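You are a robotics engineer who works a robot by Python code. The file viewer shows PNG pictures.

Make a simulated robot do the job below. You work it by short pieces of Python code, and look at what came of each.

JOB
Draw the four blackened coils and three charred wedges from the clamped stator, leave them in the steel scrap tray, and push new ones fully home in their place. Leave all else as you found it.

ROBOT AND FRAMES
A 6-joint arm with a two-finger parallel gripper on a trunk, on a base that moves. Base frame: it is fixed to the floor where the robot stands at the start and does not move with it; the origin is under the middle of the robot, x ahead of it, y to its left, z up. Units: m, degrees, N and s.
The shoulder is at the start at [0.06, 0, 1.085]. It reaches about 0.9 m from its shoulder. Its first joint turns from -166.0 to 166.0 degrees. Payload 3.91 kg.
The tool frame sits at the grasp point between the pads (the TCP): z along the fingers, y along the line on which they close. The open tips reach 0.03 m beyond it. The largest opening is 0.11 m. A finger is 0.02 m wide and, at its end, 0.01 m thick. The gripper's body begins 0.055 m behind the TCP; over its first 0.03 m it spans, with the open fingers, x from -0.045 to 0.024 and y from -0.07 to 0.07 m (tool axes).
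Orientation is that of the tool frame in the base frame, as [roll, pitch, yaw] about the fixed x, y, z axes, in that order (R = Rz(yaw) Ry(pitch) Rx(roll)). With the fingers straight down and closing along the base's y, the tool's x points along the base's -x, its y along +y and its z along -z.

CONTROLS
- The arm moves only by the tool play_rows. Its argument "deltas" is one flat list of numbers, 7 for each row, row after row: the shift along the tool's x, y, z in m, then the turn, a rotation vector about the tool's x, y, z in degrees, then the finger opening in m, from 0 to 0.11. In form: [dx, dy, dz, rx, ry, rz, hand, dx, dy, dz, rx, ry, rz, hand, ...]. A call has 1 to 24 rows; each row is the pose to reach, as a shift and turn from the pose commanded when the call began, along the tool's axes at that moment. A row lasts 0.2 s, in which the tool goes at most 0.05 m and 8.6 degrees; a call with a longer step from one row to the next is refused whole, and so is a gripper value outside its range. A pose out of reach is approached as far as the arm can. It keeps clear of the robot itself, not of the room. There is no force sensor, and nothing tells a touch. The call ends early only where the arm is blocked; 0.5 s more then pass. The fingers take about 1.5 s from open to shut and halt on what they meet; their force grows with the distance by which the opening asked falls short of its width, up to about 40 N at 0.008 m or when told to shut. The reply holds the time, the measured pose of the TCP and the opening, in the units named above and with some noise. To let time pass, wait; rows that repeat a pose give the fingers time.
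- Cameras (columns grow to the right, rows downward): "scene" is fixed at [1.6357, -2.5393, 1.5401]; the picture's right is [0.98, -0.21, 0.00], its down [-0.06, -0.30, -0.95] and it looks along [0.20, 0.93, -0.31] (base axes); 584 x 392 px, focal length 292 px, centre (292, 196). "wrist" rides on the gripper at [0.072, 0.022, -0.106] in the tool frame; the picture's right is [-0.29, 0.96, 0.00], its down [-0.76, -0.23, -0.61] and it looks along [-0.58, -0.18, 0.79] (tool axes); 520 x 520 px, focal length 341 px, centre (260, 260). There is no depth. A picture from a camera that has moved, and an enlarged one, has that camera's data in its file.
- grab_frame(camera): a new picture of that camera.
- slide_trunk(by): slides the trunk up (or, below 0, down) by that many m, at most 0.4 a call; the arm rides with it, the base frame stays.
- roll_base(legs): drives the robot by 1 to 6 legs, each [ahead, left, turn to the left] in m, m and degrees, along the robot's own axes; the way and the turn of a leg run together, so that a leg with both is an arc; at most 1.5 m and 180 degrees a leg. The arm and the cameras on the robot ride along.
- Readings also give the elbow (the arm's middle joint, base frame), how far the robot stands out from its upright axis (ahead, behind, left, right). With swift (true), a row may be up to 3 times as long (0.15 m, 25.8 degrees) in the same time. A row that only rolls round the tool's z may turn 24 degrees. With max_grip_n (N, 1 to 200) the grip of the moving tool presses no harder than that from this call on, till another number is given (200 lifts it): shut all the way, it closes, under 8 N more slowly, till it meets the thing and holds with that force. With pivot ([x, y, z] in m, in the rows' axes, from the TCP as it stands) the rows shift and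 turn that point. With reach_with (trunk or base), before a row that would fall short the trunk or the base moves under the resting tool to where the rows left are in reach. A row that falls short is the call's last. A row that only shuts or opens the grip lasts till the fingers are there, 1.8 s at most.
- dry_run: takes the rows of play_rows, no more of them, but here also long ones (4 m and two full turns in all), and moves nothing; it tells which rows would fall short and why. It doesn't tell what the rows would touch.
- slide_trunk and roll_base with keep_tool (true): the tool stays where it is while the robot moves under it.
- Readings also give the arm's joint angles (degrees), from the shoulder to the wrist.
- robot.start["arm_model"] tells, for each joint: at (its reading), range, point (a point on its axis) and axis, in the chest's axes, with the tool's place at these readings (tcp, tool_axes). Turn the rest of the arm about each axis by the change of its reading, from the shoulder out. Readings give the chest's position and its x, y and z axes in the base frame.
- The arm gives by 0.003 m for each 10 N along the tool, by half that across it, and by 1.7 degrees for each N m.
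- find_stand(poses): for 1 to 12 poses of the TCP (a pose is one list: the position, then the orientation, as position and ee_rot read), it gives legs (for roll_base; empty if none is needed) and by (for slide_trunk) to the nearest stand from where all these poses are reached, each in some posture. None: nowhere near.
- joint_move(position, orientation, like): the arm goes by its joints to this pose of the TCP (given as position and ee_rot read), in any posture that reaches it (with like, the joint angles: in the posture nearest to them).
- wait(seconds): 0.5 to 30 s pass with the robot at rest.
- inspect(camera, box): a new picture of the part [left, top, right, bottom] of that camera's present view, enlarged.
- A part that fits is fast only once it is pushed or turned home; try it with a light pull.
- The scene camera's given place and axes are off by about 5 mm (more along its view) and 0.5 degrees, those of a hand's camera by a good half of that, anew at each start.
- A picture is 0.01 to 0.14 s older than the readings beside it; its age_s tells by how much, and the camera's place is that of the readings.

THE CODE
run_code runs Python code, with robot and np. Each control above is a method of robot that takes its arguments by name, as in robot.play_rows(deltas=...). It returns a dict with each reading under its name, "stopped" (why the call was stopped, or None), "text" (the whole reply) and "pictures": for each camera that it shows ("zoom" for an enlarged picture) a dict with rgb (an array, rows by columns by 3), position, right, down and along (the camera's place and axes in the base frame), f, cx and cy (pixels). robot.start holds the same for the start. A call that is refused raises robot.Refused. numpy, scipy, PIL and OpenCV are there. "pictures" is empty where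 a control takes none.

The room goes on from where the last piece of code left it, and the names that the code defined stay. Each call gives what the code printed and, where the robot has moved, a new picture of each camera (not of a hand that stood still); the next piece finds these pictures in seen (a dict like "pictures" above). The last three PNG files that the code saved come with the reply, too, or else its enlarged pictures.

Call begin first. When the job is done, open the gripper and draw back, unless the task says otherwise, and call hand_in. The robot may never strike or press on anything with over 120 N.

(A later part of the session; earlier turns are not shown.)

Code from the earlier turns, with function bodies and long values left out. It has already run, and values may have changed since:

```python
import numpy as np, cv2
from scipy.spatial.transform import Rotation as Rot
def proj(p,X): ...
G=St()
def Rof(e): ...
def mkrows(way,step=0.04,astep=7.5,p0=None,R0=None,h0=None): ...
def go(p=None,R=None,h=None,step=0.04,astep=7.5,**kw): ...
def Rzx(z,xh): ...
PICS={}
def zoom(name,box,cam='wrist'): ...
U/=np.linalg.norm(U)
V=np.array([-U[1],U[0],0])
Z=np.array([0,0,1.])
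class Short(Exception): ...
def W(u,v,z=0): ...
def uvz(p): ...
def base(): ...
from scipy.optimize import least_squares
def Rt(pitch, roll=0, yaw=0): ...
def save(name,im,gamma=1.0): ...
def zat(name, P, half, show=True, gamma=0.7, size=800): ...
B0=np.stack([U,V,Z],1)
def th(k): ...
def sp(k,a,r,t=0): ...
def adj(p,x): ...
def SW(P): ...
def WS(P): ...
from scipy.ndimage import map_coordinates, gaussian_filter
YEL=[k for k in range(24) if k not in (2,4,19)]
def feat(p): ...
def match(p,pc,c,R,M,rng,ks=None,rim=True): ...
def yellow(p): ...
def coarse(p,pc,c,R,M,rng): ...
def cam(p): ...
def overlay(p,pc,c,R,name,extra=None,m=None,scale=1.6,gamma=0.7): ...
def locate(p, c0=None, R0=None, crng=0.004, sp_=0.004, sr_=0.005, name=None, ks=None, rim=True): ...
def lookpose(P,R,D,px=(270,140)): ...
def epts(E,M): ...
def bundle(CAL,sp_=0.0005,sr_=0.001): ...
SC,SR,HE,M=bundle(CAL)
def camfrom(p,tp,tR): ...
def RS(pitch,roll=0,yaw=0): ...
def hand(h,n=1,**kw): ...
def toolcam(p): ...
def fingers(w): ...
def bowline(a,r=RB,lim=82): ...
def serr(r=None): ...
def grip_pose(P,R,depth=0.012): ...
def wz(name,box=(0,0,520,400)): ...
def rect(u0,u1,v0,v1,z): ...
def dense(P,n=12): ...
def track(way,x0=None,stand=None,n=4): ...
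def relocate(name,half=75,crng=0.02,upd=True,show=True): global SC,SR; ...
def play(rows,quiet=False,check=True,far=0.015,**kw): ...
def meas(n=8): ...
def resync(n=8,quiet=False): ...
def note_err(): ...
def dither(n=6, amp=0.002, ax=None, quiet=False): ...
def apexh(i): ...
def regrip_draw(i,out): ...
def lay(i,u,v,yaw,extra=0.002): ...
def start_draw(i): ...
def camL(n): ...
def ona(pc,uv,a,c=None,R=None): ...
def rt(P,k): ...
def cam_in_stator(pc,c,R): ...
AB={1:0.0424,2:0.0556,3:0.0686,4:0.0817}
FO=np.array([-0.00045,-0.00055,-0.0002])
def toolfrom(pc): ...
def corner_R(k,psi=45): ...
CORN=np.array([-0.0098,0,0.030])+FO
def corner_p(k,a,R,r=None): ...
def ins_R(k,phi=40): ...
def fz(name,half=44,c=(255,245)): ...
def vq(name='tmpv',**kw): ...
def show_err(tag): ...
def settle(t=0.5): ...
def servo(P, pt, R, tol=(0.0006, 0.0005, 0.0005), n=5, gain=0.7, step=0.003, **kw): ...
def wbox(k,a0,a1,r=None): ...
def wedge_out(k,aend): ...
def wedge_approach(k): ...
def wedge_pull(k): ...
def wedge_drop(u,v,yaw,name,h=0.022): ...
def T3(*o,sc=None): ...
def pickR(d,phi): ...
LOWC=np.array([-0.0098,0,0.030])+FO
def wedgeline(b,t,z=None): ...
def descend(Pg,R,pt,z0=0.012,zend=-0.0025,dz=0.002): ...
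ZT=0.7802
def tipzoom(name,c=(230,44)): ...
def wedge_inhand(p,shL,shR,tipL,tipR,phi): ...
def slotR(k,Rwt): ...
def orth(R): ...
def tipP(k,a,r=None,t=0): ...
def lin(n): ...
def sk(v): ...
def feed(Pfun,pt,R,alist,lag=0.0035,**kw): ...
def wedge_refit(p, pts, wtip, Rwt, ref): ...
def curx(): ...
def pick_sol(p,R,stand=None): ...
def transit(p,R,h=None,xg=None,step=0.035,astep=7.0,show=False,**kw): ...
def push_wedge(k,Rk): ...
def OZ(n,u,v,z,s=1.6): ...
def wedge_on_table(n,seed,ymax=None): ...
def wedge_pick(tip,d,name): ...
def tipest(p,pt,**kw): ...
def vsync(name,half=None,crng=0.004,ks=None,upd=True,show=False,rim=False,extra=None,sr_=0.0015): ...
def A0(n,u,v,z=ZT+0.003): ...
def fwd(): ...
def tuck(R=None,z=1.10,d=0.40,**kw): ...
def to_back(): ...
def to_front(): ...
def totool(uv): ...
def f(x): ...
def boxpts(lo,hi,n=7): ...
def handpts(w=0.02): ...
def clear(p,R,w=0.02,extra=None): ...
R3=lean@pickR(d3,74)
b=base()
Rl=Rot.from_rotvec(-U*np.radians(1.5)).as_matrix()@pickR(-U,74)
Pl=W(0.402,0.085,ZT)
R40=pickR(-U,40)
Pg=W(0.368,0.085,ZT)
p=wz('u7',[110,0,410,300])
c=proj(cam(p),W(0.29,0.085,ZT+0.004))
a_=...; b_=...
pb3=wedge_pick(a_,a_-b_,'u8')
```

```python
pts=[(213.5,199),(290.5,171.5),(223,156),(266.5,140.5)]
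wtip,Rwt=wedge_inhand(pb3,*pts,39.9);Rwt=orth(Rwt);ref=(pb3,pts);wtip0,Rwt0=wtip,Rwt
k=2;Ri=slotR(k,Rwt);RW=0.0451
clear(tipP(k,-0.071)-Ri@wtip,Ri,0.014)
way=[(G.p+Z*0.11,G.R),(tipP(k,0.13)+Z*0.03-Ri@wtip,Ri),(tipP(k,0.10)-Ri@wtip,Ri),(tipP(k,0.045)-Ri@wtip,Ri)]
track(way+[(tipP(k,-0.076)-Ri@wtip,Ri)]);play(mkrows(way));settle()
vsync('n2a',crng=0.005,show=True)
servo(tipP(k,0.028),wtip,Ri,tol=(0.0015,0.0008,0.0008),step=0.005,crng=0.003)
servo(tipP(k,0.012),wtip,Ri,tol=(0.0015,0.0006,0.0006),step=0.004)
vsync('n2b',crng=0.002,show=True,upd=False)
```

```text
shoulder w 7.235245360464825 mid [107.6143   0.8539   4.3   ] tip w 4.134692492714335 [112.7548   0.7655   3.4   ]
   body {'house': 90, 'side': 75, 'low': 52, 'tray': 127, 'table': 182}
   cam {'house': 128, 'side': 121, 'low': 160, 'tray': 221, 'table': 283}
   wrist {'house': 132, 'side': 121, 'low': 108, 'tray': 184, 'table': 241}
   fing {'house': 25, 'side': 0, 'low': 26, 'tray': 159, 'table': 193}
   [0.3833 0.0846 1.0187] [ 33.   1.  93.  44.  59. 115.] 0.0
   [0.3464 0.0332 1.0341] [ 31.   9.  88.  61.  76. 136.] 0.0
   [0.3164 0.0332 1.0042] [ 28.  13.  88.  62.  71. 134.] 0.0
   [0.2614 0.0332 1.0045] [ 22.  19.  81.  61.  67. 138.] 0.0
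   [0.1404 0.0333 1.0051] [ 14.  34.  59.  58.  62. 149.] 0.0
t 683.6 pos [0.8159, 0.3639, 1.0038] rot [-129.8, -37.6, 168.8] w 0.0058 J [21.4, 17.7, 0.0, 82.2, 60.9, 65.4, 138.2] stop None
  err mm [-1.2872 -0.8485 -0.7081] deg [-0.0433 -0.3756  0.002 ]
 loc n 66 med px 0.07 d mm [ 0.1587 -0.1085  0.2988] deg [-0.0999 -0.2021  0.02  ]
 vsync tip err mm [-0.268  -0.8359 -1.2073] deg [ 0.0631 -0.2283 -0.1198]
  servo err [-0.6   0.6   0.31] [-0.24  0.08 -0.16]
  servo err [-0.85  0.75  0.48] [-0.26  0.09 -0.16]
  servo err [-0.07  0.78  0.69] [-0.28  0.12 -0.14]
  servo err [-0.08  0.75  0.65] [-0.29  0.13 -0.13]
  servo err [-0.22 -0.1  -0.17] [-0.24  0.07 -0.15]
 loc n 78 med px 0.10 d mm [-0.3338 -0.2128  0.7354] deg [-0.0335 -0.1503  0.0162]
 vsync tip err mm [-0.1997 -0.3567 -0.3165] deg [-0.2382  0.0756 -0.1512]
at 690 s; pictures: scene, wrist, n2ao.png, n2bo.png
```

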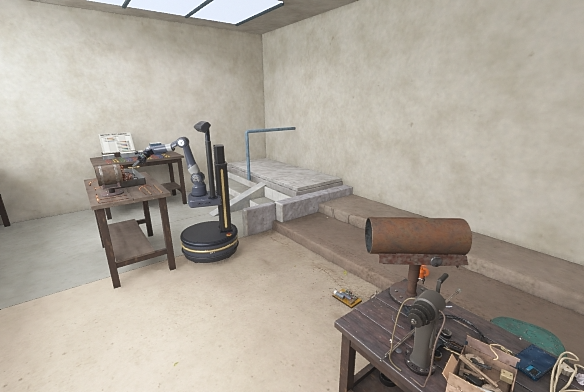

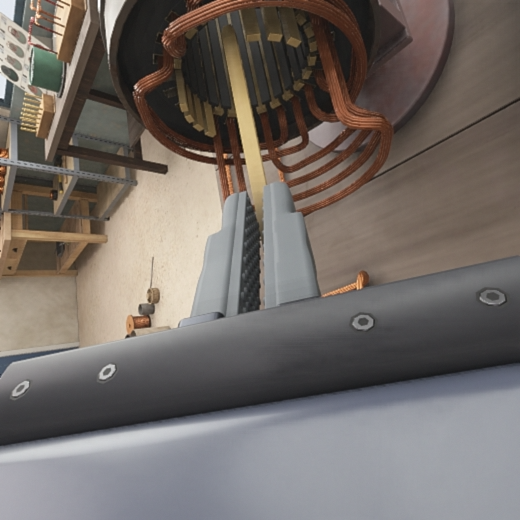

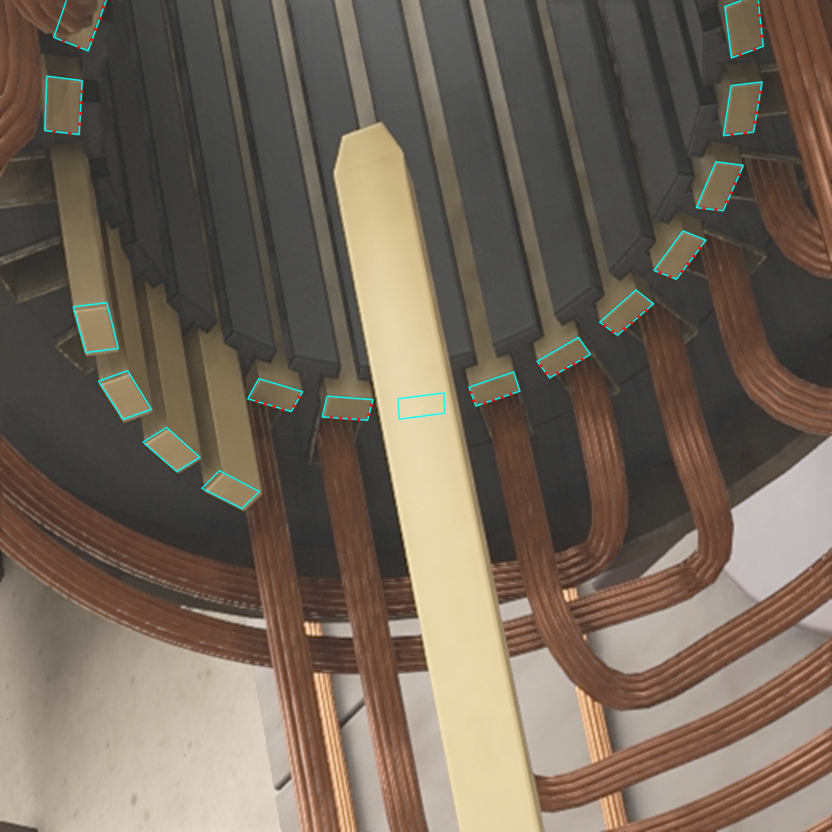

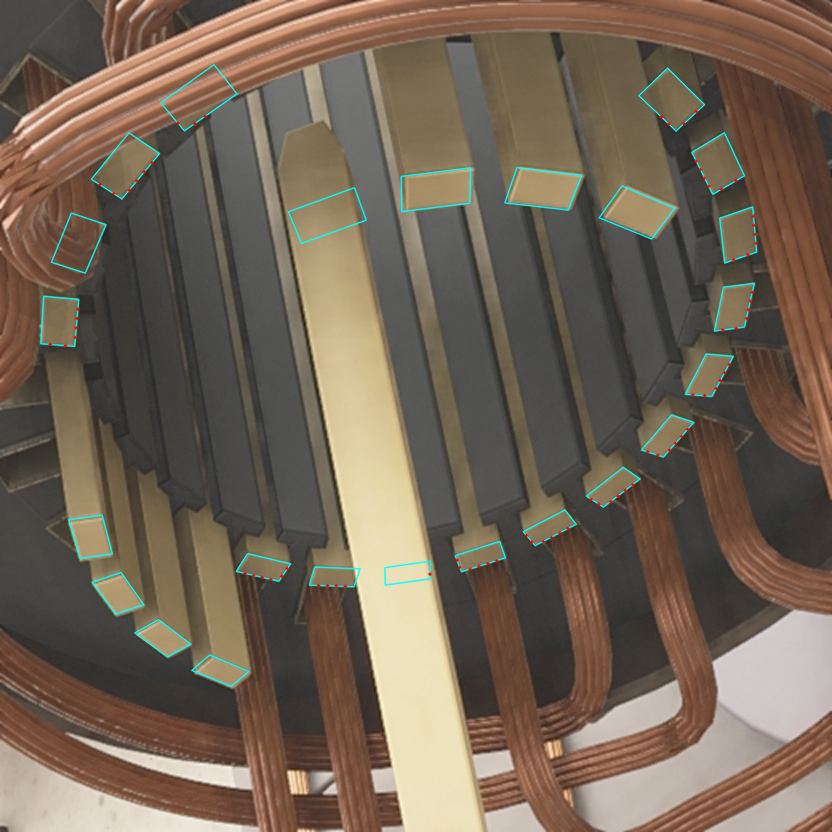

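```python
servo(tipP(k,0.002),wtip,Ri,tol=(0.0012,0.0005,0.0005),step=0.003)
ok=feed(lambda a:tipP(k,a),wtip,Ri,[0,-0.002,-0.004,-0.006,-0.008,-0.011,-0.014,-0.018],lag=0.0018)
if ok: ok=feed(lambda a:tipP(k,a,0.045),wtip,Ri,[-0.026,-0.036,-0.048,-0.06,-0.068],lag=0.003)
if ok:
    hand(0.014,2,quiet=True)
    go(G.p-Ri[:,2]*0.03,step=0.008,quiet=True)
    Rk=corner_R(k)
    go(G.p+SR[:,0]*0.09+Z*0.03,Ri,quiet=True)
    transit(W(0.29,0.03,1.05),Rk,0.0,show=True,quiet=True)
    play(mkrows([(corner_p(k,0.13,Rk,0.045)+Z*0.01,Rk),(corner_p(k,0.104,Rk,0.045),Rk)]));settle()
    vsync('n2f',crng=0.005,show=True,extra=lambda c,R:[(c+P@R.T,(255,0,0)) for P in wbox(k,0,0.089,0.045)])
```

```text
servo err [ 0.21 -0.32 -0.73] [-0.26  0.12 -0.16]
  servo err [-0.05  0.31 -0.6 ] [-0.27  0.12 -0.17]
  servo err [-0.21 -0.57 -0.44] [-0.26  0.1  -0.13]
  servo err [ 0.41 -0.48  0.8 ] [-0.25  0.09 -0.13]
  servo err [ 0.14  0.19 -0.05] [-0.24  0.1  -0.16]
  a 0.0 err [-0.5   0.22  0.04] [-0.27  0.11 -0.14] w 0.0058
  a -2.0 err [-0.75 -0.    0.22] [-0.27  0.11 -0.15] w 0.0058
  a -4.0 err [-0.5   0.32  0.36] [-0.24  0.1  -0.12] w 0.0058
  a -6.0 err [-0.19  0.    0.84] [-0.28  0.12 -0.12] w 0.0058
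  a -8.0 err [-0.25  0.29  0.1 ] [-0.25  0.11 -0.14] w 0.0058
  a -11.0 err [-0.38  0.76  0.17] [-0.27  0.04 -0.1 ] w 0.0058
  a -14.0 err [-0.88  0.36  0.27] [-0.26  0.08 -0.2 ] w 0.0058
  a -18.0 err [0.03 0.06 0.39] [-0.24  0.05 -0.2 ] w 0.0058
  a -26.0 err [-0.3   0.03  0.33] [-0.3   0.08 -0.1 ] w 0.0058
  a -36.0 err [-0.88  0.16  0.54] [-0.27 -0.03 -0.16] w 0.0058
  a -48.0 err [-0.72  0.59  0.35] [-0.35  0.09 -0.05] w 0.0058
  a -60.0 err [-0.4   0.47  0.22] [-0.27  0.08 -0.13] w 0.0058
  a -68.0 err [-0.31  0.45  0.76] [-0.19 -0.   -0.06] w 0.0058
transit [ 23.  18.  74.  59.  70. 145.] -> [ -5.   1.  95. -47.  31.  -7.] 36 max tool z up -0.4266477605681355
t 726.0 pos [0.7906, 0.3229, 0.9958] rot [-118.3, 26.0, 62.9] w 0.0001 J [-12.4, 12.8, 0.0, 92.4, -65.8, 32.0, 16.7] stop None
  err mm [ 0.4138 -0.6013  2.5125] deg [-0.2302  0.2264 -0.2099]
 loc n 92 med px 0.12 d mm [-0.2632  0.1649  0.5571] deg [-0.0318 -0.0016 -0.0178]
 vsync tip err mm [ 0.8947 -2.0779  0.836 ] deg [-0.3049  0.1132 -0.1637]
at 726 s; pictures: scene, wrist, n2fo.png
```

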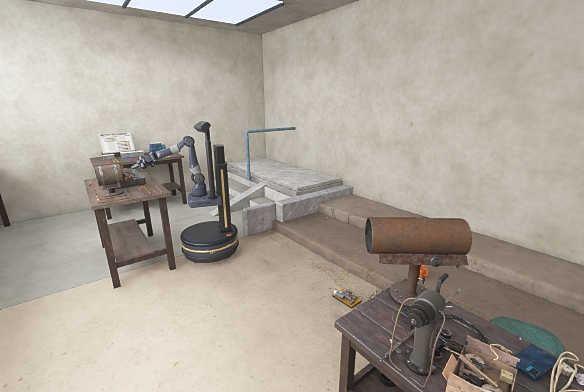

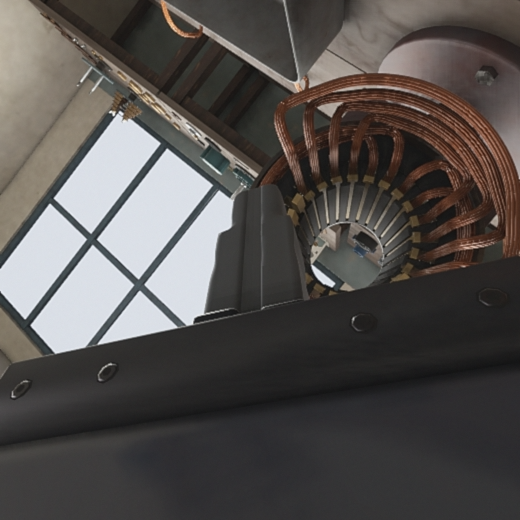

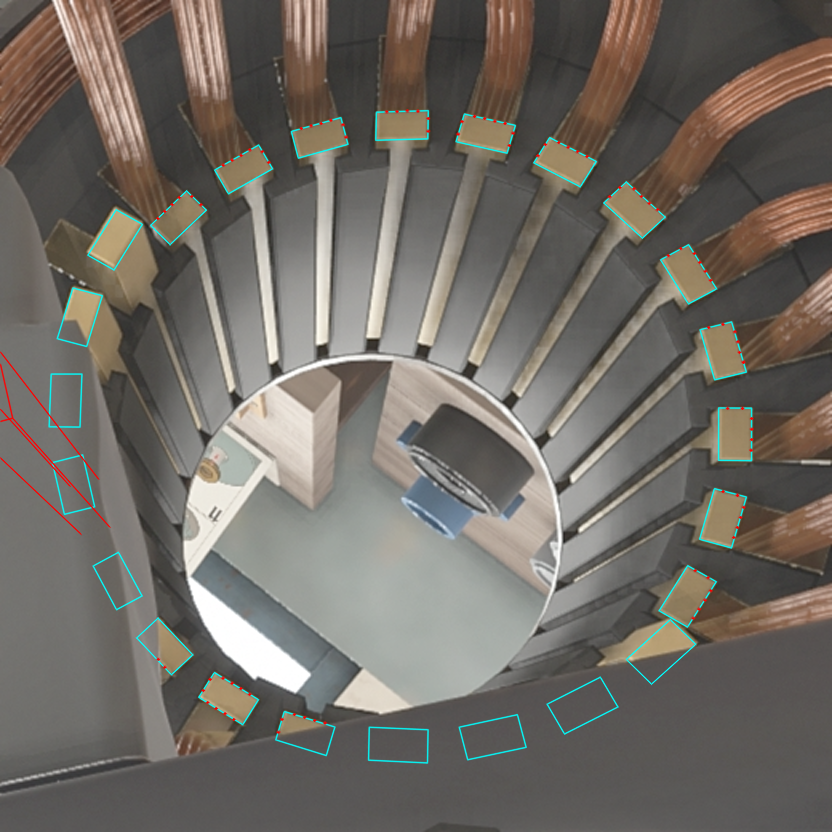

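```python
servo(tipP(2,0.096,0.0448),CORN,Rk,tol=(0.0015,0.0007,0.0007))
push_wedge(2,Rk);YEL.append(2)
go(G.p+SR[:,0]*0.08+Z*0.04,h=0.11,quiet=True)
Ra=Rt(5,0,30);pa=lookpose(SW(sp(19.5,0.012,0.047)),Ra,0.26,(260,110));print(uvz(pa));clear(pa,Ra,0.11)
transit(pa+U*0.04+Z*0.03,Ra,show=True,quiet=True);go(pa,Ra,quiet=True);settle()
zat('x0',SW(sp(19.5,0.012,0.047)),45,gamma=0.6)
```

```text
servo err [-0.57  0.97 -0.69] [0.09 0.05 0.13]
  servo err [ 0.01  0.22 -0.55] [0.1  0.08 0.16]
  a 88.0 err [-0.73  0.4  -0.73] [0.09 0.03 0.04] w 0.0001
  a 75.0 err [-0.61  0.16 -0.11] [0.1  0.03 0.05] w 0.0001
  a 60.0 err [ 0.25  0.67 -1.27] [0.08 0.15 0.13] w 0.0001
  a 45.0 err [-0.65  0.34 -0.59] [0.1  0.12 0.1 ] w 0.0001
  a 32.0 err [-0.67  0.3  -0.18] [0.07 0.07 0.12] w 0.0001
  a 27.0 err [-0.27  0.62 -0.25] [0.06 0.12 0.21] w 0.0001
  a 25.0 err [-0.87  1.09 -0.51] [0.09 0.04 0.08] w 0.0001
  a 23.0 err [-0.63  0.63 -0.45] [0.07 0.07 0.13] w 0.0001
  a 21.5 err [ 0.42  0.39 -0.79] [ 0.12  0.15 -0.01] w 0.0001
  a 20.0 err [ 1.67  0.29 -0.7 ] [ 0.09 -0.05 -0.13] w 0.0001
  a 18.5 err [ 3.    0.88 -0.28] [ 0.08 -0.11 -0.21] w 0.0001
  a 17.0 err [ 4.36  1.01 -0.07] [ 0.06 -0.31 -0.44] w 0.0001
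LAG
 loc n 92 med px 0.07 d mm [-0.5325 -0.1689  0.7799] deg [ 0.0162 -0.0224 -0.0064]
 vsync tip err mm [-1.0404  0.1448 -1.3577] deg [0.2511 0.2221 0.0995]
[0.2285 0.0203 0.9733]
   body {'house': 155, 'side': 133, 'low': 83, 'tray': 93, 'table': 153}
   cam {'house': 202, 'side': 182, 'low': 162, 'tray': 201, 'table': 261}
   wrist {'house': 207, 'side': 183, 'low': 132, 'tray': 109, 'table': 162}
   fing {'house': 79, 'side': 52, 'low': 13, 'tray': 124, 'table': 180}
transit [-11.   6.  93. -57.  34.   5.] -> [26. 22. 93. 92. 74. 67.] 31 max tool z up -0.08715574274765817
at 760 s; pictures: scene, wrist, n2ho.png, x0L.png
```

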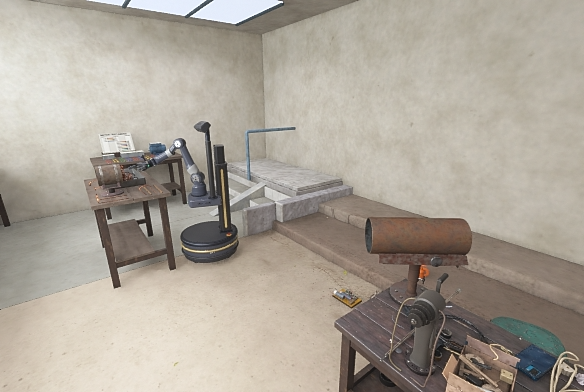

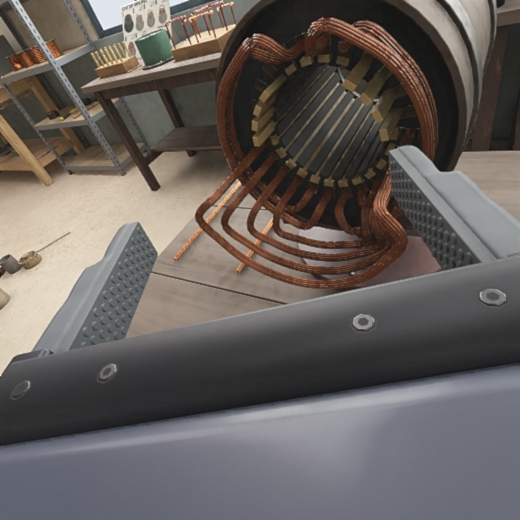

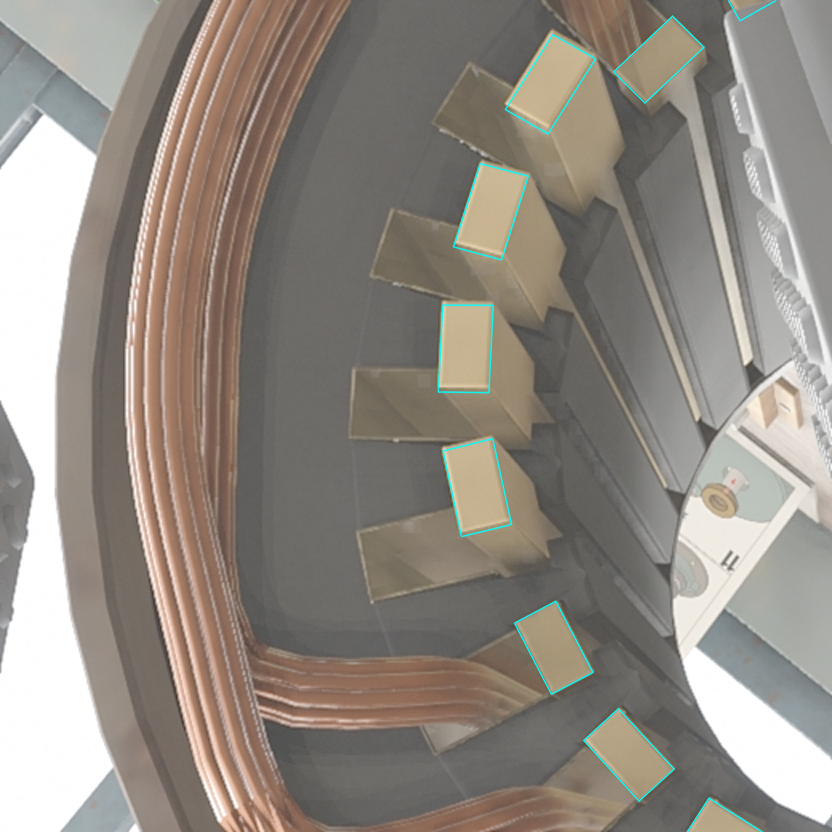

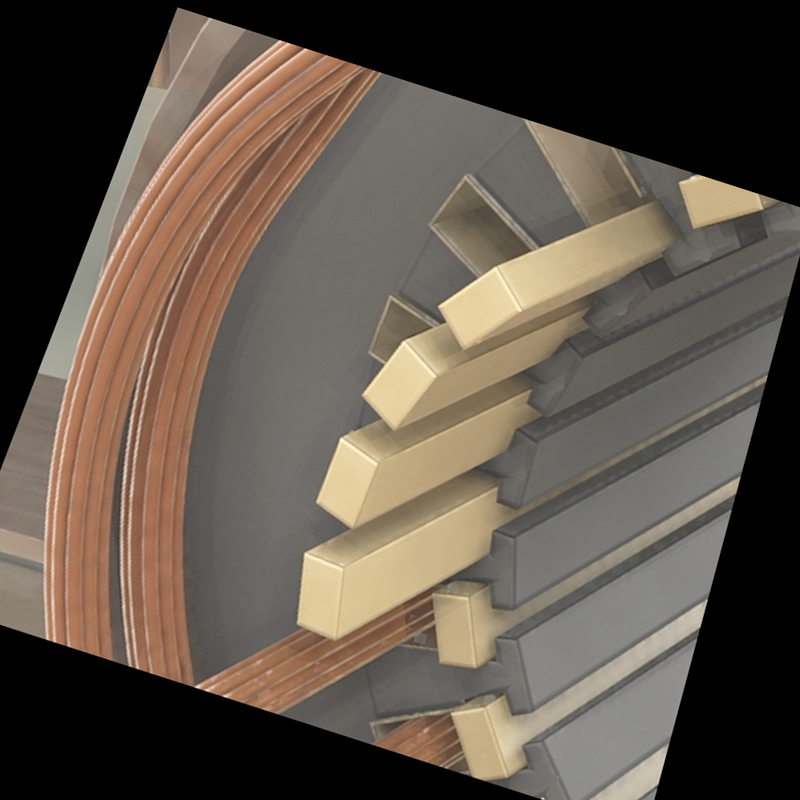

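```python
go(G.p+U*0.06+Z*0.07,quiet=True)
Rv=pickR(-V,80);Rv=Rv@Rot.from_euler('z',90,degrees=True).as_matrix()   # camera on the -U side
CB=W(0.268,-0.15,0.79)
views=[]
for i,(R,D,px) in enumerate([(Rt(80,-90,0),0.33,(270,130)),(Rt(85,180,0),0.33,(265,110)),(Rt(60,180,0),0.33,(265,120))]):
    p_=lookpose(CB,R,D,px);print(uvz(p_));clear(p_,R,0.11)
    try:
        transit(p_,R,show=True,quiet=True);settle()
        p=wz('cb%d'%i,None);c=proj(cam(p),CB);p=wz('cb%d'%i,[c[0]-150,0,c[0]+150,300]);save('cb%d'%i,p['rgb'])
    except Short as e: print(e)
```

```text
[ 0.3071 -0.1706  0.9967]
   body {'house': 175, 'side': 158, 'low': 164, 'tray': 329, 'table': 259}
   cam {'house': 262, 'side': 253, 'low': 267, 'tray': 439, 'table': 310}
   wrist {'house': 234, 'side': 219, 'low': 234, 'tray': 364, 'table': 308}
   fing {'house': 158, 'side': 142, 'low': 107, 'tray': 315, 'table': 176}
transit [27. 16. 92. 90. 75. 73.] -> [-20.  13.  71.   0.  86.  92.] 15 max tool z up -0.1651451208091876
[ 0.2907 -0.1471  1.0036]
   body {'house': 166, 'side': 145, 'low': 150, 'tray': 299, 'table': 276}
   cam {'house': 291, 'side': 273, 'low': 268, 'tray': 378, 'table': 310}
   wrist {'house': 206, 'side': 192, 'low': 220, 'tray': 354, 'table': 320}
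   fing {'house': 187, 'side': 160, 'low': 107, 'tray': 250, 'table': 193}
transit [-21.  13.  72.  -0.  85.  93.] -> [-17.  19.  63.   1.  93.  -2.] 13 max tool z up -0.9860184801104301
[ 0.3844 -0.1494  0.9684]
   body {'house': 284, 'side': 259, 'low': 223, 'tray': 289, 'table': 224}
   cam {'house': 400, 'side': 376, 'low': 330, 'tray': 373, 'table': 222}
   wrist {'house': 325, 'side': 303, 'low': 281, 'tray': 342, 'table': 255}
   fing {'house': 270, 'side': 243, 'low': 186, 'tray': 243, 'table': 157}
transit [-18.  18.  64.   0.  93.  -1.] -> [-16.  -9. 102.   2.  58.  -3.] 4 max tool z up -0.8660254037844386
at 770 s; pictures: scene, wrist, cb0.png, cb1.png, cb2.png
```

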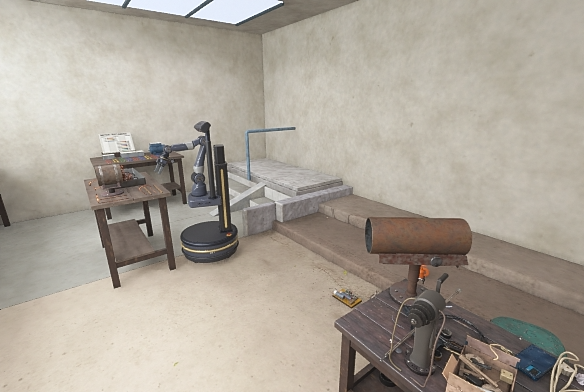

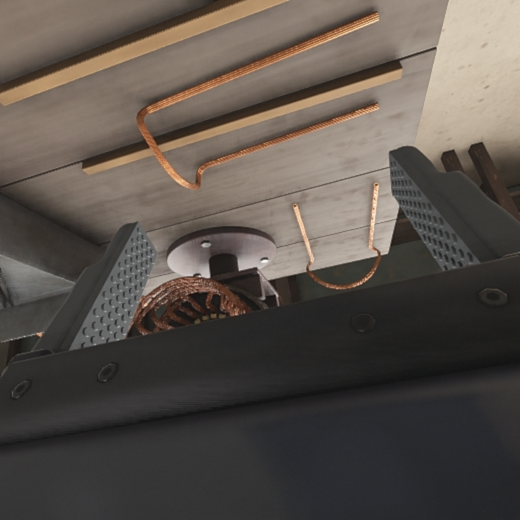

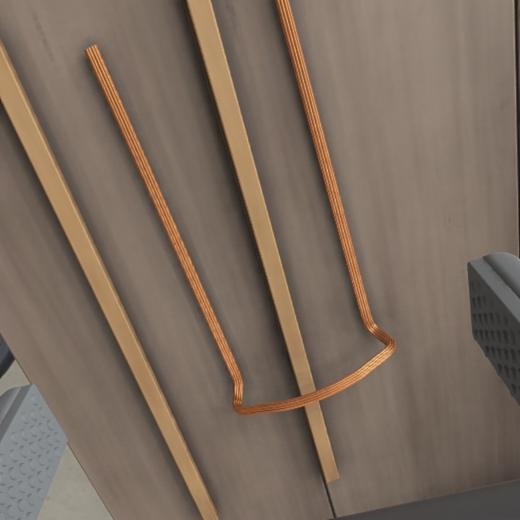

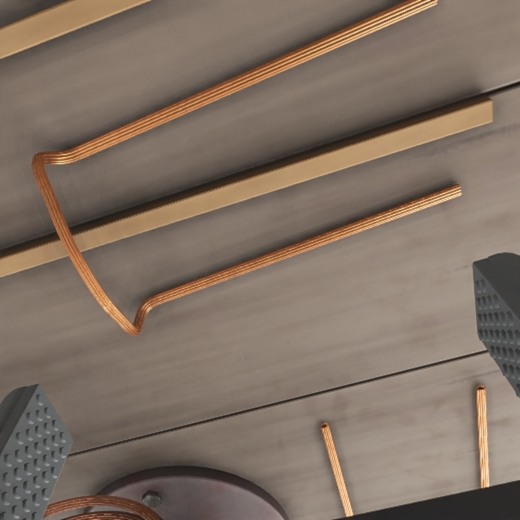

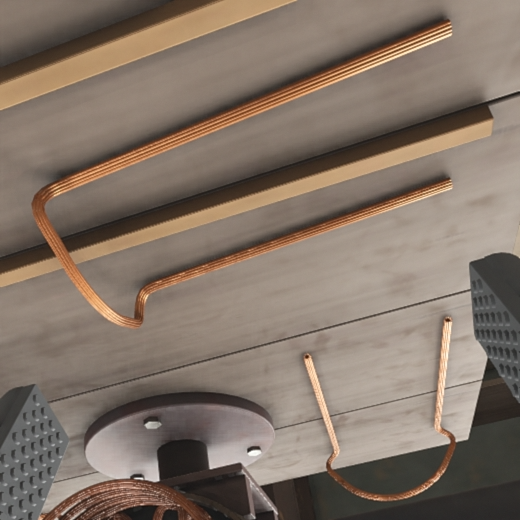

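```python
CM=dict(rl=0.054,rb=0.069,a_tip=-0.132,rad=0.003)
def coil_samples(i,CM):
    T=th(i+1);L=AB[i]-CM['a_tip'];S=[]
    for sg in(-1,1):
        for f_ in np.linspace(0.11,0.97,22): S.append(('leg',sg,f_))
        S.append(('tip',sg,1.0))
    for f_ in np.linspace(-1,1,int(2*(np.degrees(T)-9)/4)): S.append(('bow',0,f_))
    return S
def coil_pts(i,S,CM):
    T=th(i+1);L=AB[i]-CM['a_tip'];P=[];D=[]
    for ty,sg,f_ in S:
        if ty=='bow': t=f_*(T-np.radians(9));P.append([0,CM['rb']*np.sin(t),CM['rb']*np.cos(t)]);D.append([0,np.cos(t),-np.sin(t)])
        else: P.append([-L*f_,sg*CM['rl']*np.sin(T),CM['rl']*np.cos(T)]);D.append([-1,0,0])
    return np.array(P),np.array(D,float)
def copper(p):
    if 'Cu' not in p:
        F=gaussian_filter(np.asarray(p['rgb'],float),(0.8,0.8,0));p['Cu']=(F[...,0]-0.35*F[...,1]-0.65*F[...,2])/(F.sum(2)+30)
    return p['Cu']
def coil_match(p,pc,c,R,i,CM,rng,thr=0.06):
    S=coil_samples(i,CM);P,D=coil_pts(i,S,CM);X=c+P@R.T;Cu=copper(p);h,w=Cu.shape
    dep=(X-pc['position'])@pc['along'];uv=proj(pc,X);tg=proj(pc,X+1e-4*D@R.T)-uv;tg/=np.linalg.norm(tg,axis=1)[:,None];nn=np.stack([tg[:,1],-tg[:,0]],1)
    out=[]
    def prof(o,d,ss):
        pts=o+ss[:,None]*d
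        if pts.min()<1 or pts[:,0].max()>w-1 or pts[:,1].max()>h-1: return None
        return map_coordinates(Cu,[pts[:,1]-.5,pts[:,0]-.5],order=1)
    for j,s_ in enumerate(S):
        if dep[j]<0.03: continue
        side=np.cross(D[j]@R.T,X[j]-pc['position']);side/=np.linalg.norm(side);k_=abs((proj(pc,X[j]+side*0.001)-uv[j])@nn[j])*1000;rp=CM['rad']*k_;rg=max(rng*k_,2)
        if s_[0]=='tip':
            ss=np.arange(-rg-rp-5,rg+rp+5,0.25);pr=[prof(uv[j]+nn[j]*o*rp,tg[j],ss) for o in(-.3,0,.3)]
            if any(q is None for q in pr): continue
            pr=np.mean(pr,0);bg=np.median(pr[-8:]);fg=np.percentile(pr[:len(pr)//3],70)
            if fg-bg<thr: continue
            idx=np.nonzero(pr>bg+0.4*(fg-bg))[0]
            if idx[-1]>len(pr)-4: continue
            # silhouette of the end disc reaches rad*cos beyond its centre
            vd=(X[j]-pc['position']);vd/=np.linalg.norm(vd);ca=abs(vd@(D[j]@R.T));e2=np.cross(side,D[j]@R.T);ext=abs((proj(pc,X[j]+e2*CM['rad']*0.9)-uv[j])@tg[j])
            out.append((s_,uv[j]+tg[j]*(ss[idx[-1]]-ext),tg[j],0));continue
        ss=np.arange(-rg-rp-4,rg+rp+4,0.25);pr=[prof(uv[j]+tg[j]*o,nn[j],ss) for o in(-2,0,2)]
        if any(q is None for q in pr): continue
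        pr=np.mean(pr,0);wd=int(round(2*rp/0.25));box=np.convolve(pr,np.ones(wd)/wd,'same');m=np.abs(ss)<=rg;jc=np.nonzero(m)[0][box[m].argmax()]
        lo,hi=max(0,jc-wd//2-14),min(len(pr)-1,jc+wd//2+14);b1,b2=pr[lo:lo+4].mean(),pr[hi-3:hi+1].mean();fg=np.percentile(pr[max(0,jc-wd//2):jc+wd//2],65)
        if fg-max(b1,b2)<thr: continue
        i1=lo+np.nonzero(pr[lo:hi]>b1+0.4*(fg-b1))[0][0];i2=lo+np.nonzero(pr[lo:hi]>b2+0.4*(fg-b2))[0][-1]
        wid=(ss[i2]-ss[i1])/k_
        if not 0.0045<wid<0.0085: continue
        out.append((s_,uv[j]+nn[j]*(ss[i1]+ss[i2])/2,nn[j],wid))
    return out
def coil_lines(i,c,R,CM):
    T=th(i+1);L=AB[i]-CM['a_tip'];tt=np.linspace(-T,T,40);out=[np.stack([0*tt,CM['rb']*np.sin(tt),CM['rb']*np.cos(tt)],1)]
    for sg in(-1,1): out.append(np.array([[-a,sg*CM['rl']*np.sin(T),CM['rl']*np.cos(T)] for a in np.linspace(0,L,8)]))
    return [(c+P@R.T,(0,255,255)) for P in out]
def coil_on_table(i,apex_uv,d):
    d=np.array([d[0],d[1],0]);d/=np.linalg.norm(d);R=np.stack([-d,np.cross(Z,-d),Z],1)
    return W(*apex_uv,ZT+CM['rad']-CM['rl']*np.cos(th(i+1))),R
def coil_res(pc,c,R,i,CM,m):
    if not m: return np.zeros(0)
    P,_=coil_pts(i,[x[0] for x in m],CM);return ((proj(pc,c+P@R.T)-np.array([x[1] for x in m]))*np.array([x[2] for x in m])).sum(1)
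cB,RBc=coil_on_table(2,(0.266,-0.056),W(0.3185,-0.243)-W(0.311,-0.056))
nm=['cb0','cb1','cb2','s1','s2','s0']
x=np.r_[np.zeros(6),CM['rl'],CM['rb'],CM['a_tip'],np.zeros(6*len(nm))]
def unpack(x): return cB+x[:3],Rot.from_rotvec(x[3:6]).as_matrix()@RBc,dict(rl=x[6],rb=x[7],a_tip=x[8],rad=0.003)
for rng in (0.008,0.004,0.002,0.0015):
    c,R,cm=unpack(x);MM=[coil_match(PICS[n],adj(cam(PICS[n]),x[9+6*j:15+6*j]),c,R,2,cm,rng) for j,n in enumerate(nm)]
    def f(x):
        c,R,cm=unpack(x);r=[coil_res(adj(cam(PICS[n]),x[9+6*j:15+6*j]),c,R,2,cm,MM[j])/0.5 for j,n in enumerate(nm)];r=np.concatenate(r)
        return np.r_[np.sign(r)*np.sqrt(np.log1p(r*r)) if rng<0.005 else r/3,(x[9:].reshape(-1,6)/([0.0006]*3+[0.0013]*3)).ravel()]
    s=least_squares(f,x,x_scale=0.001,max_nfev=20);x=s.x;print([len(m) for m in MM],x[6:9]*1000,np.sqrt(np.mean(s.fun**2)))
c,R,cm=unpack(x);print(uvz(c),np.degrees(Rot.from_matrix(RBc.T@R).as_rotvec()),'leg z',(c[2]+cm['rl']*np.cos(th(3))-ZT)*1000,np.sqrt(np.diag(np.linalg.inv(s.jac.T@s.jac)))[:9]*1000)
for m in MM: print('width leg/bow',np.median([q[3] for q in m if q[0][0]=='leg'])*1000,np.median([q[3] for q in m if q[0][0]=='bow'] or [0])*1000,sum(q[0][0]=='tip' for q in m))
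for j in (0,2): overlay(PICS[nm[j]],adj(cam(PICS[nm[j]]),x[9+6*j:15+6*j]),None,None,'cbo%d'%j,coil_lines(2,c,R,cm),m=[q[1] for q in MM[j]],gamma=1)
cB,RBc=c,R
```

```text
[63, 61, 65, 52, 48, 25] [  54.114    69.1603 -135.509 ] 0.21537050651730272
[63, 62, 67, 52, 48, 26] [  54.0166   69.1332 -135.4063] 0.447480640778173
[63, 63, 66, 52, 48, 26] [  54.0067   69.1217 -135.4788] 0.45032463400150113
[63, 63, 66, 52, 48, 26] [  54.011    69.1345 -135.4238] 0.4463363730822575
[ 0.2642 -0.0556  0.7503] [-0.1254 -0.0903  1.4505] leg z 3.001838285406566 [0.6596 0.4276 1.2352 2.2178 2.4131 0.9644 0.2081 0.3458 0.6888]
width leg/bow 6.649743477143644 6.527146977020727 1
width leg/bow 6.314539757072709 6.337162259535014 1
width leg/bow 5.958001666049471 6.280063775866888 2
width leg/bow 6.573757836192515 6.377758417619148 1
width leg/bow 6.648649619683077 6.61233645789466 0
width leg/bow 6.578518984454294 6.410308289688152 0
at 770 s; pictures: cbo0.png, cbo2.png
```

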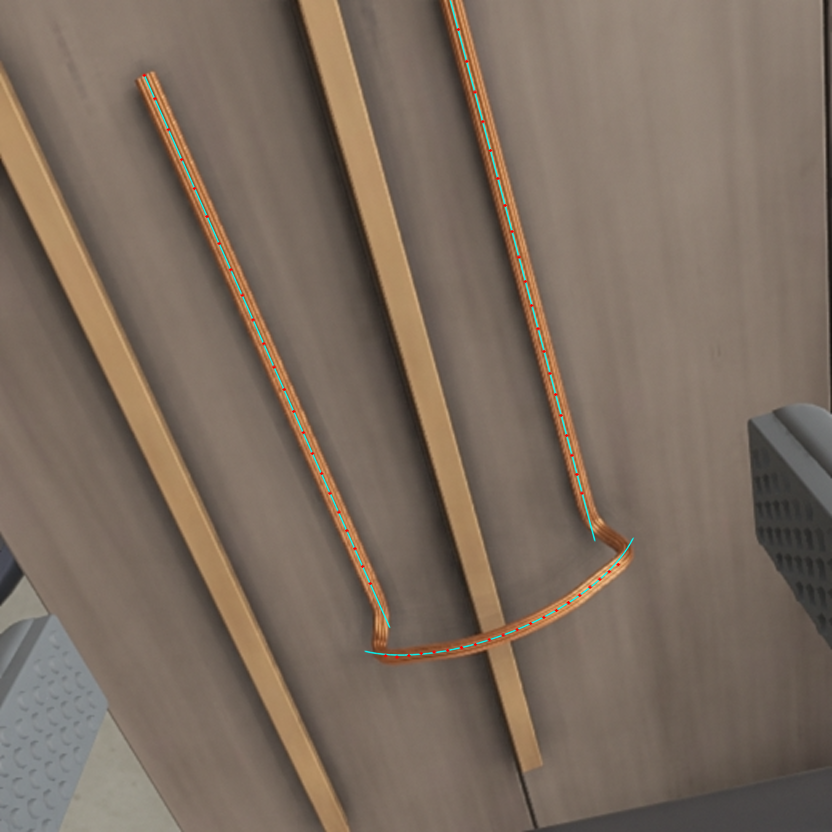

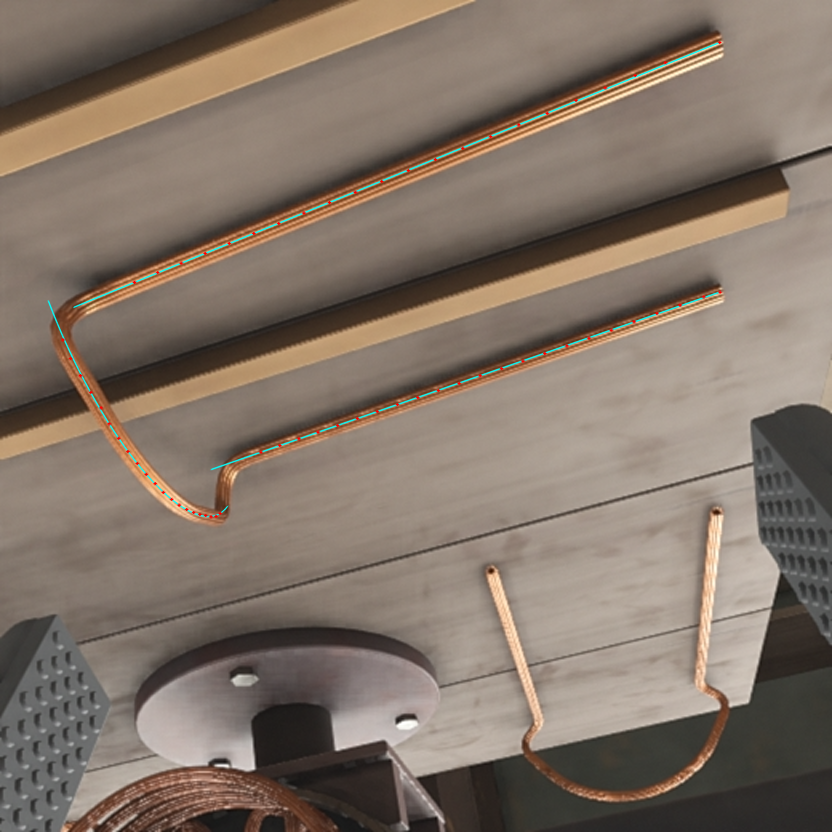

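```python
CM.update(rl=0.054,rb=0.0691,a_tip=-0.1354)
def coil_fit(ps,i,c0,R0,rngs=(0.008,0.004,0.002,0.0015),sp_=(0.01,0.01,0.0005),sr_=(0.003,0.003,0.1),cams=None,name=None,thr=0.06,extra=None):
    # priors in the axes of R0
    cams=cams or [cam(p) for p in ps];x=np.zeros(6)
    def un(x): return c0+R0@x[:3],R0@Rot.from_rotvec(x[3:]).as_matrix()
    for rng in rngs:
        c,R=un(x);MM=[coil_match(p,pc,c,R,i,CM,rng,thr) for p,pc in zip(ps,cams)]
        def f(x):
            c,R=un(x);r=np.concatenate([coil_res(pc,c,R,i,CM,m)/(0.00025*pc['f']/0.25) for pc,m in zip(cams,MM)])
            return np.r_[np.sign(r)*np.sqrt(np.log1p(r*r)) if rng<0.005 else r/3,x[:3]/sp_,x[3:]/sr_,extra(c,R) if extra else []]
        s=least_squares(f,x,x_scale=0.001,max_nfev=30);x=s.x
    c,R=un(x);print(' coil n',[len(m) for m in MM],'tips',[sum(q[0][0]=='tip' for q in m) for m in MM],'rms %.2f'%np.sqrt(np.mean(s.fun**2)),'d',np.round(x[:3]*1000,2),np.round(np.degrees(x[3:]),2))
    if name:
        for j,(p,pc) in enumerate(zip(ps,cams)): overlay(p,pc,None,None,name+'%d'%j,coil_lines(i,c,R,CM),m=[q[1] for q in MM[j]],gamma=0.9)
    G.cov=np.linalg.inv(s.jac.T@s.jac)
    return c,R
tuck();to_back()
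Rv=Rzx(-Z,-U);CC=W(-0.075,0.27,0.79)
p_=lookpose(CC,Rv,0.31,(265,110));print(uvz(p_));transit(p_,Rv,0.11,quiet=True);settle()
p=wz('cc0',[100,0,430,330])
cC,RC=coil_fit([p],1,*coil_on_table(1,(-0.073,0.183),V),name='cco');print(uvz(cC),RC[:,0]@B0)
```

```text
t 778.0 pos [1.467, 0.2579, 1.0995] rot [-179.9, 20.2, -65.9] w 0.11 J [0.3, -3.7, 0.0, 72.3, 0.2, 91.2, -0.5] stop None
 base [1.6275, -0.112, 113.9] [ 0.7993 -0.7386  0.    ]
t 789.0 pos [0.6994, -0.5457, 1.0993] rot [-179.9, 20.2, -153.7] w 0.11 J [0.3, -3.7, 0.0, 72.3, 0.2, 91.2, -0.5] stop None
 base [0.3426, -0.7185, 26.3] [-0.6214 -0.7541  0.    ]
t 794.2 pos [0.3701, 0.2569, 1.1011] rot [-179.9, 20.3, -153.6] w 0.11 J [-1.4, -3.6, 0.0, 72.4, -0.8, 91.1, 0.9] stop None
 base [0.0108, 0.0879, 26.3] [-0.5868  0.1172  0.    ]
[-0.0743  0.266   0.9853]
 coil n [59] tips [2] rms 0.46 d [0.85 0.63 0.62] [0.04 0.09 2.39]
[-0.0724  0.1822  0.741 ] [ 0.0417 -0.9991 -0.0016]
at 797 s; pictures: scene, wrist, cco0.png
```

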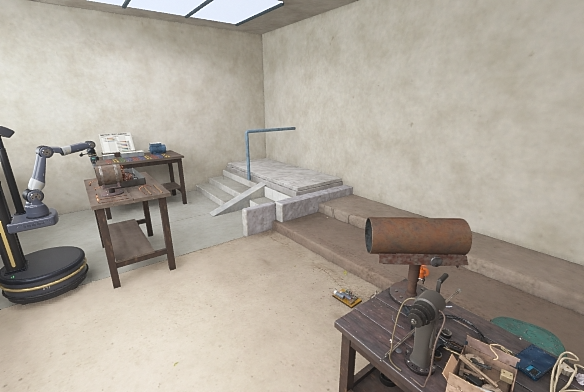

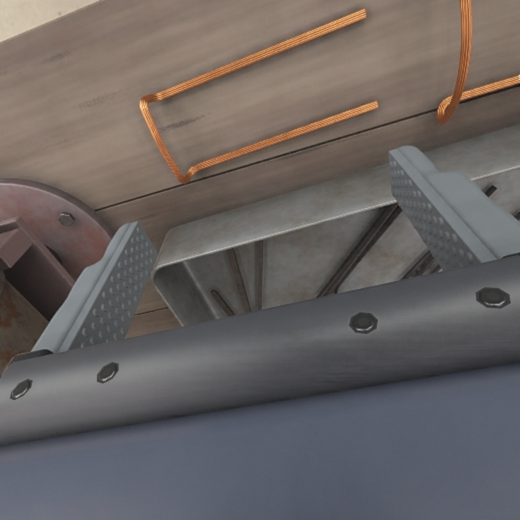

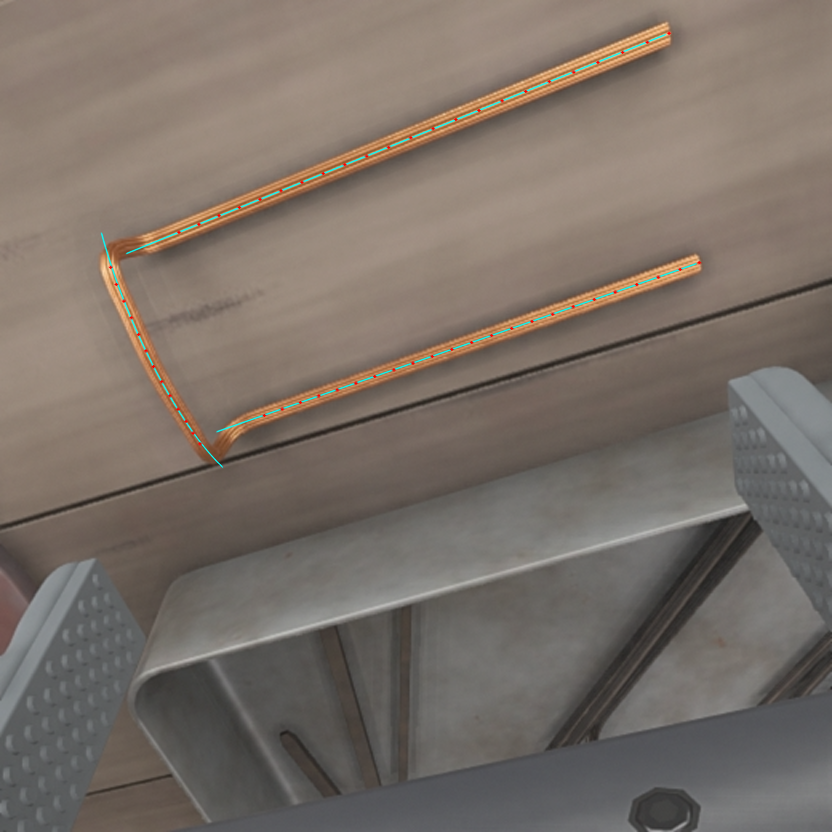

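```python
def coil_grip(c,R,pitch,roll,depth=0.012,off=0):
    A=R@Rot.from_rotvec([np.radians(off),0,0]).as_matrix();Rg=A@B0.T@Rt(pitch,roll,0);P=c+A[:,2]*CM['rb']
    return P-Rg@(np.array([0,0,0.03-depth])+FO),Rg
pg,Rg=coil_grip(cC,RC,88,-90);clear(pg,Rg,0.03);print(pick_sol(pg,Rg))
go(pg+Z*0.09,Rg,0.03,quiet=True);go(pg+Z*0.035,Rg,quiet=True);dither(4,ax=Z)
go(pg,Rg,step=0.01);hand(0.0,2)
go(G.p+Z*0.012,step=0.004,quiet=True);go(G.p+Z*0.06,step=0.02,quiet=True)
zoom('cc1',[0,0,520,400])
```

```text
body {'house': 36, 'side': 123, 'low': 123, 'tray': 42, 'table': 100}
   cam {'house': 111, 'side': 247, 'low': 248, 'tray': 145, 'table': 143}
   wrist {'house': 60, 'side': 155, 'low': 155, 'tray': 88, 'table': 146}
   fing {'house': 82, 'side': 174, 'low': 174, 'tray': 46, 'table': 17}
[-5.9126 30.0609 78.6357  2.1655 71.3793  4.3553]
 trim [ 1.8191  1.7267 -0.6897] [-0.0886 -0.0661  0.1671] sd [0.35   0.3742 0.1225]
t 803.0 pos [0.4499, 0.362, 0.8272] rot [178.0, 0.2, -153.2] w 0.0298 J [-7.1, 29.5, 0.0, 79.4, 1.7, 70.9, 6.0] stop None
  err mm [-0.4954  1.3581 -0.6897] deg [-0.0849 -0.1657 -0.233 ]
t 804.0 pos [0.4494, 0.3621, 0.8281] rot [178.0, 0.3, -153.2] w 0.0049 J [-7.0, 29.4, 0.0, 79.6, 1.8, 70.7, 5.9] stop None
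  err mm [-0.9082  1.6575  0.2103] deg [-0.0809 -0.2656 -0.2331]
at 806 s; pictures: scene, wrist, 1757_zoom.png
```

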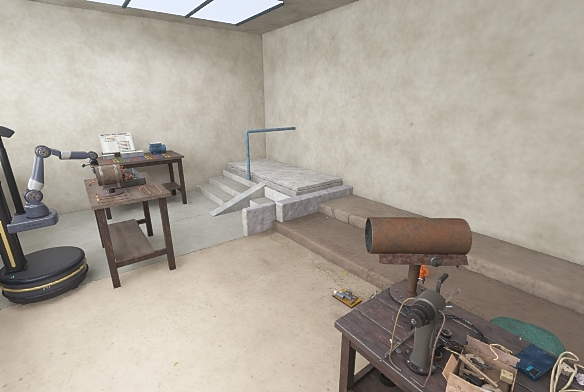

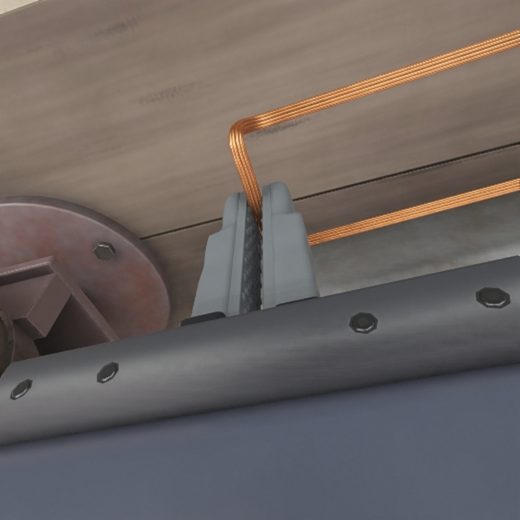

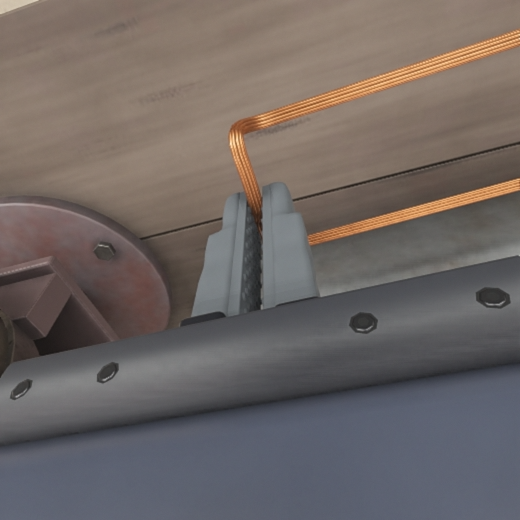

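```python
def intool(c,R,p,Rt_): return Rt_.T@(c-p),Rt_.T@R
def inhand(i,c0,R0,name,boxes,rngs=(0.006,0.003,0.0015,0.001),**kw):
    ps=[wz(name+'_%d'%j,b) for j,b in enumerate(boxes)]
    def extra(c,R):
        ap=c+R[:,2]*CM['rb'];return [(ap[1]-FO[1])/0.0005]
    return coil_fit(ps,i,c0,R0,rngs=rngs,sp_=(0.003,0.003,0.003),sr_=(0.03,0.03,0.03),cams=[toolcam(p) for p in ps],name=name+'o',extra=extra,**kw)
ch0,Rh0=intool(cC,RC,pg,Rg)
ch,Rh=inhand(1,ch0,Rh0,'cc2',[[200,0,520,320]])
b=base();go(G.p+Z*0.08-U*0.05,quiet=True);go(np.array([b[0],b[1],1.03])+fwd()*0.36)
to_front()
```

```text
coil n [33] tips [0] rms 0.41 d [0.58 0.83 0.22] [-0.7  -0.42 -0.1 ]
t 808.5 pos [0.3326, 0.2474, 1.0293] rot [177.7, -0.1, -153.3] w 0.0049 J [-1.3, -0.5, 0.0, 79.9, 1.9, 100.8, 1.1] stop None
  err mm [-0.8261 -0.4667 -0.7   ] deg [ 0.2031  0.1458 -0.3329]
t 816.9 pos [0.1764, -0.3765, 1.0273] rot [177.8, -0.3, -65.0] w 0.0049 J [0.1, -0.4, 0.0, 79.8, 2.3, 100.9, -0.2] stop None
 base [0.3345, -0.7029, 114.4] [-0.6223 -0.7365  0.    ]
t 827.2 pos [1.2635, -0.1648, 1.0273] rot [177.8, -0.1, 5.6] w 0.0049 J [0.1, -0.4, 0.0, 79.8, 2.3, 100.9, -0.2] stop None
 base [1.6257, -0.1222, -175.2] [ 0.7935 -0.7471  0.    ]
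t 830.8 pos [1.0168, 0.3564, 1.0284] rot [178.0, -0.1, 5.8] w 0.0049 J [0.9, 0.2, 0.0, 79.4, 2.5, 100.8, -1.0] stop None
 base [1.3721, 0.3994, -174.6] [ 0.7804 -0.1672  0.    ]
at 831 s; pictures: scene, wrist, cc2o0.png
```

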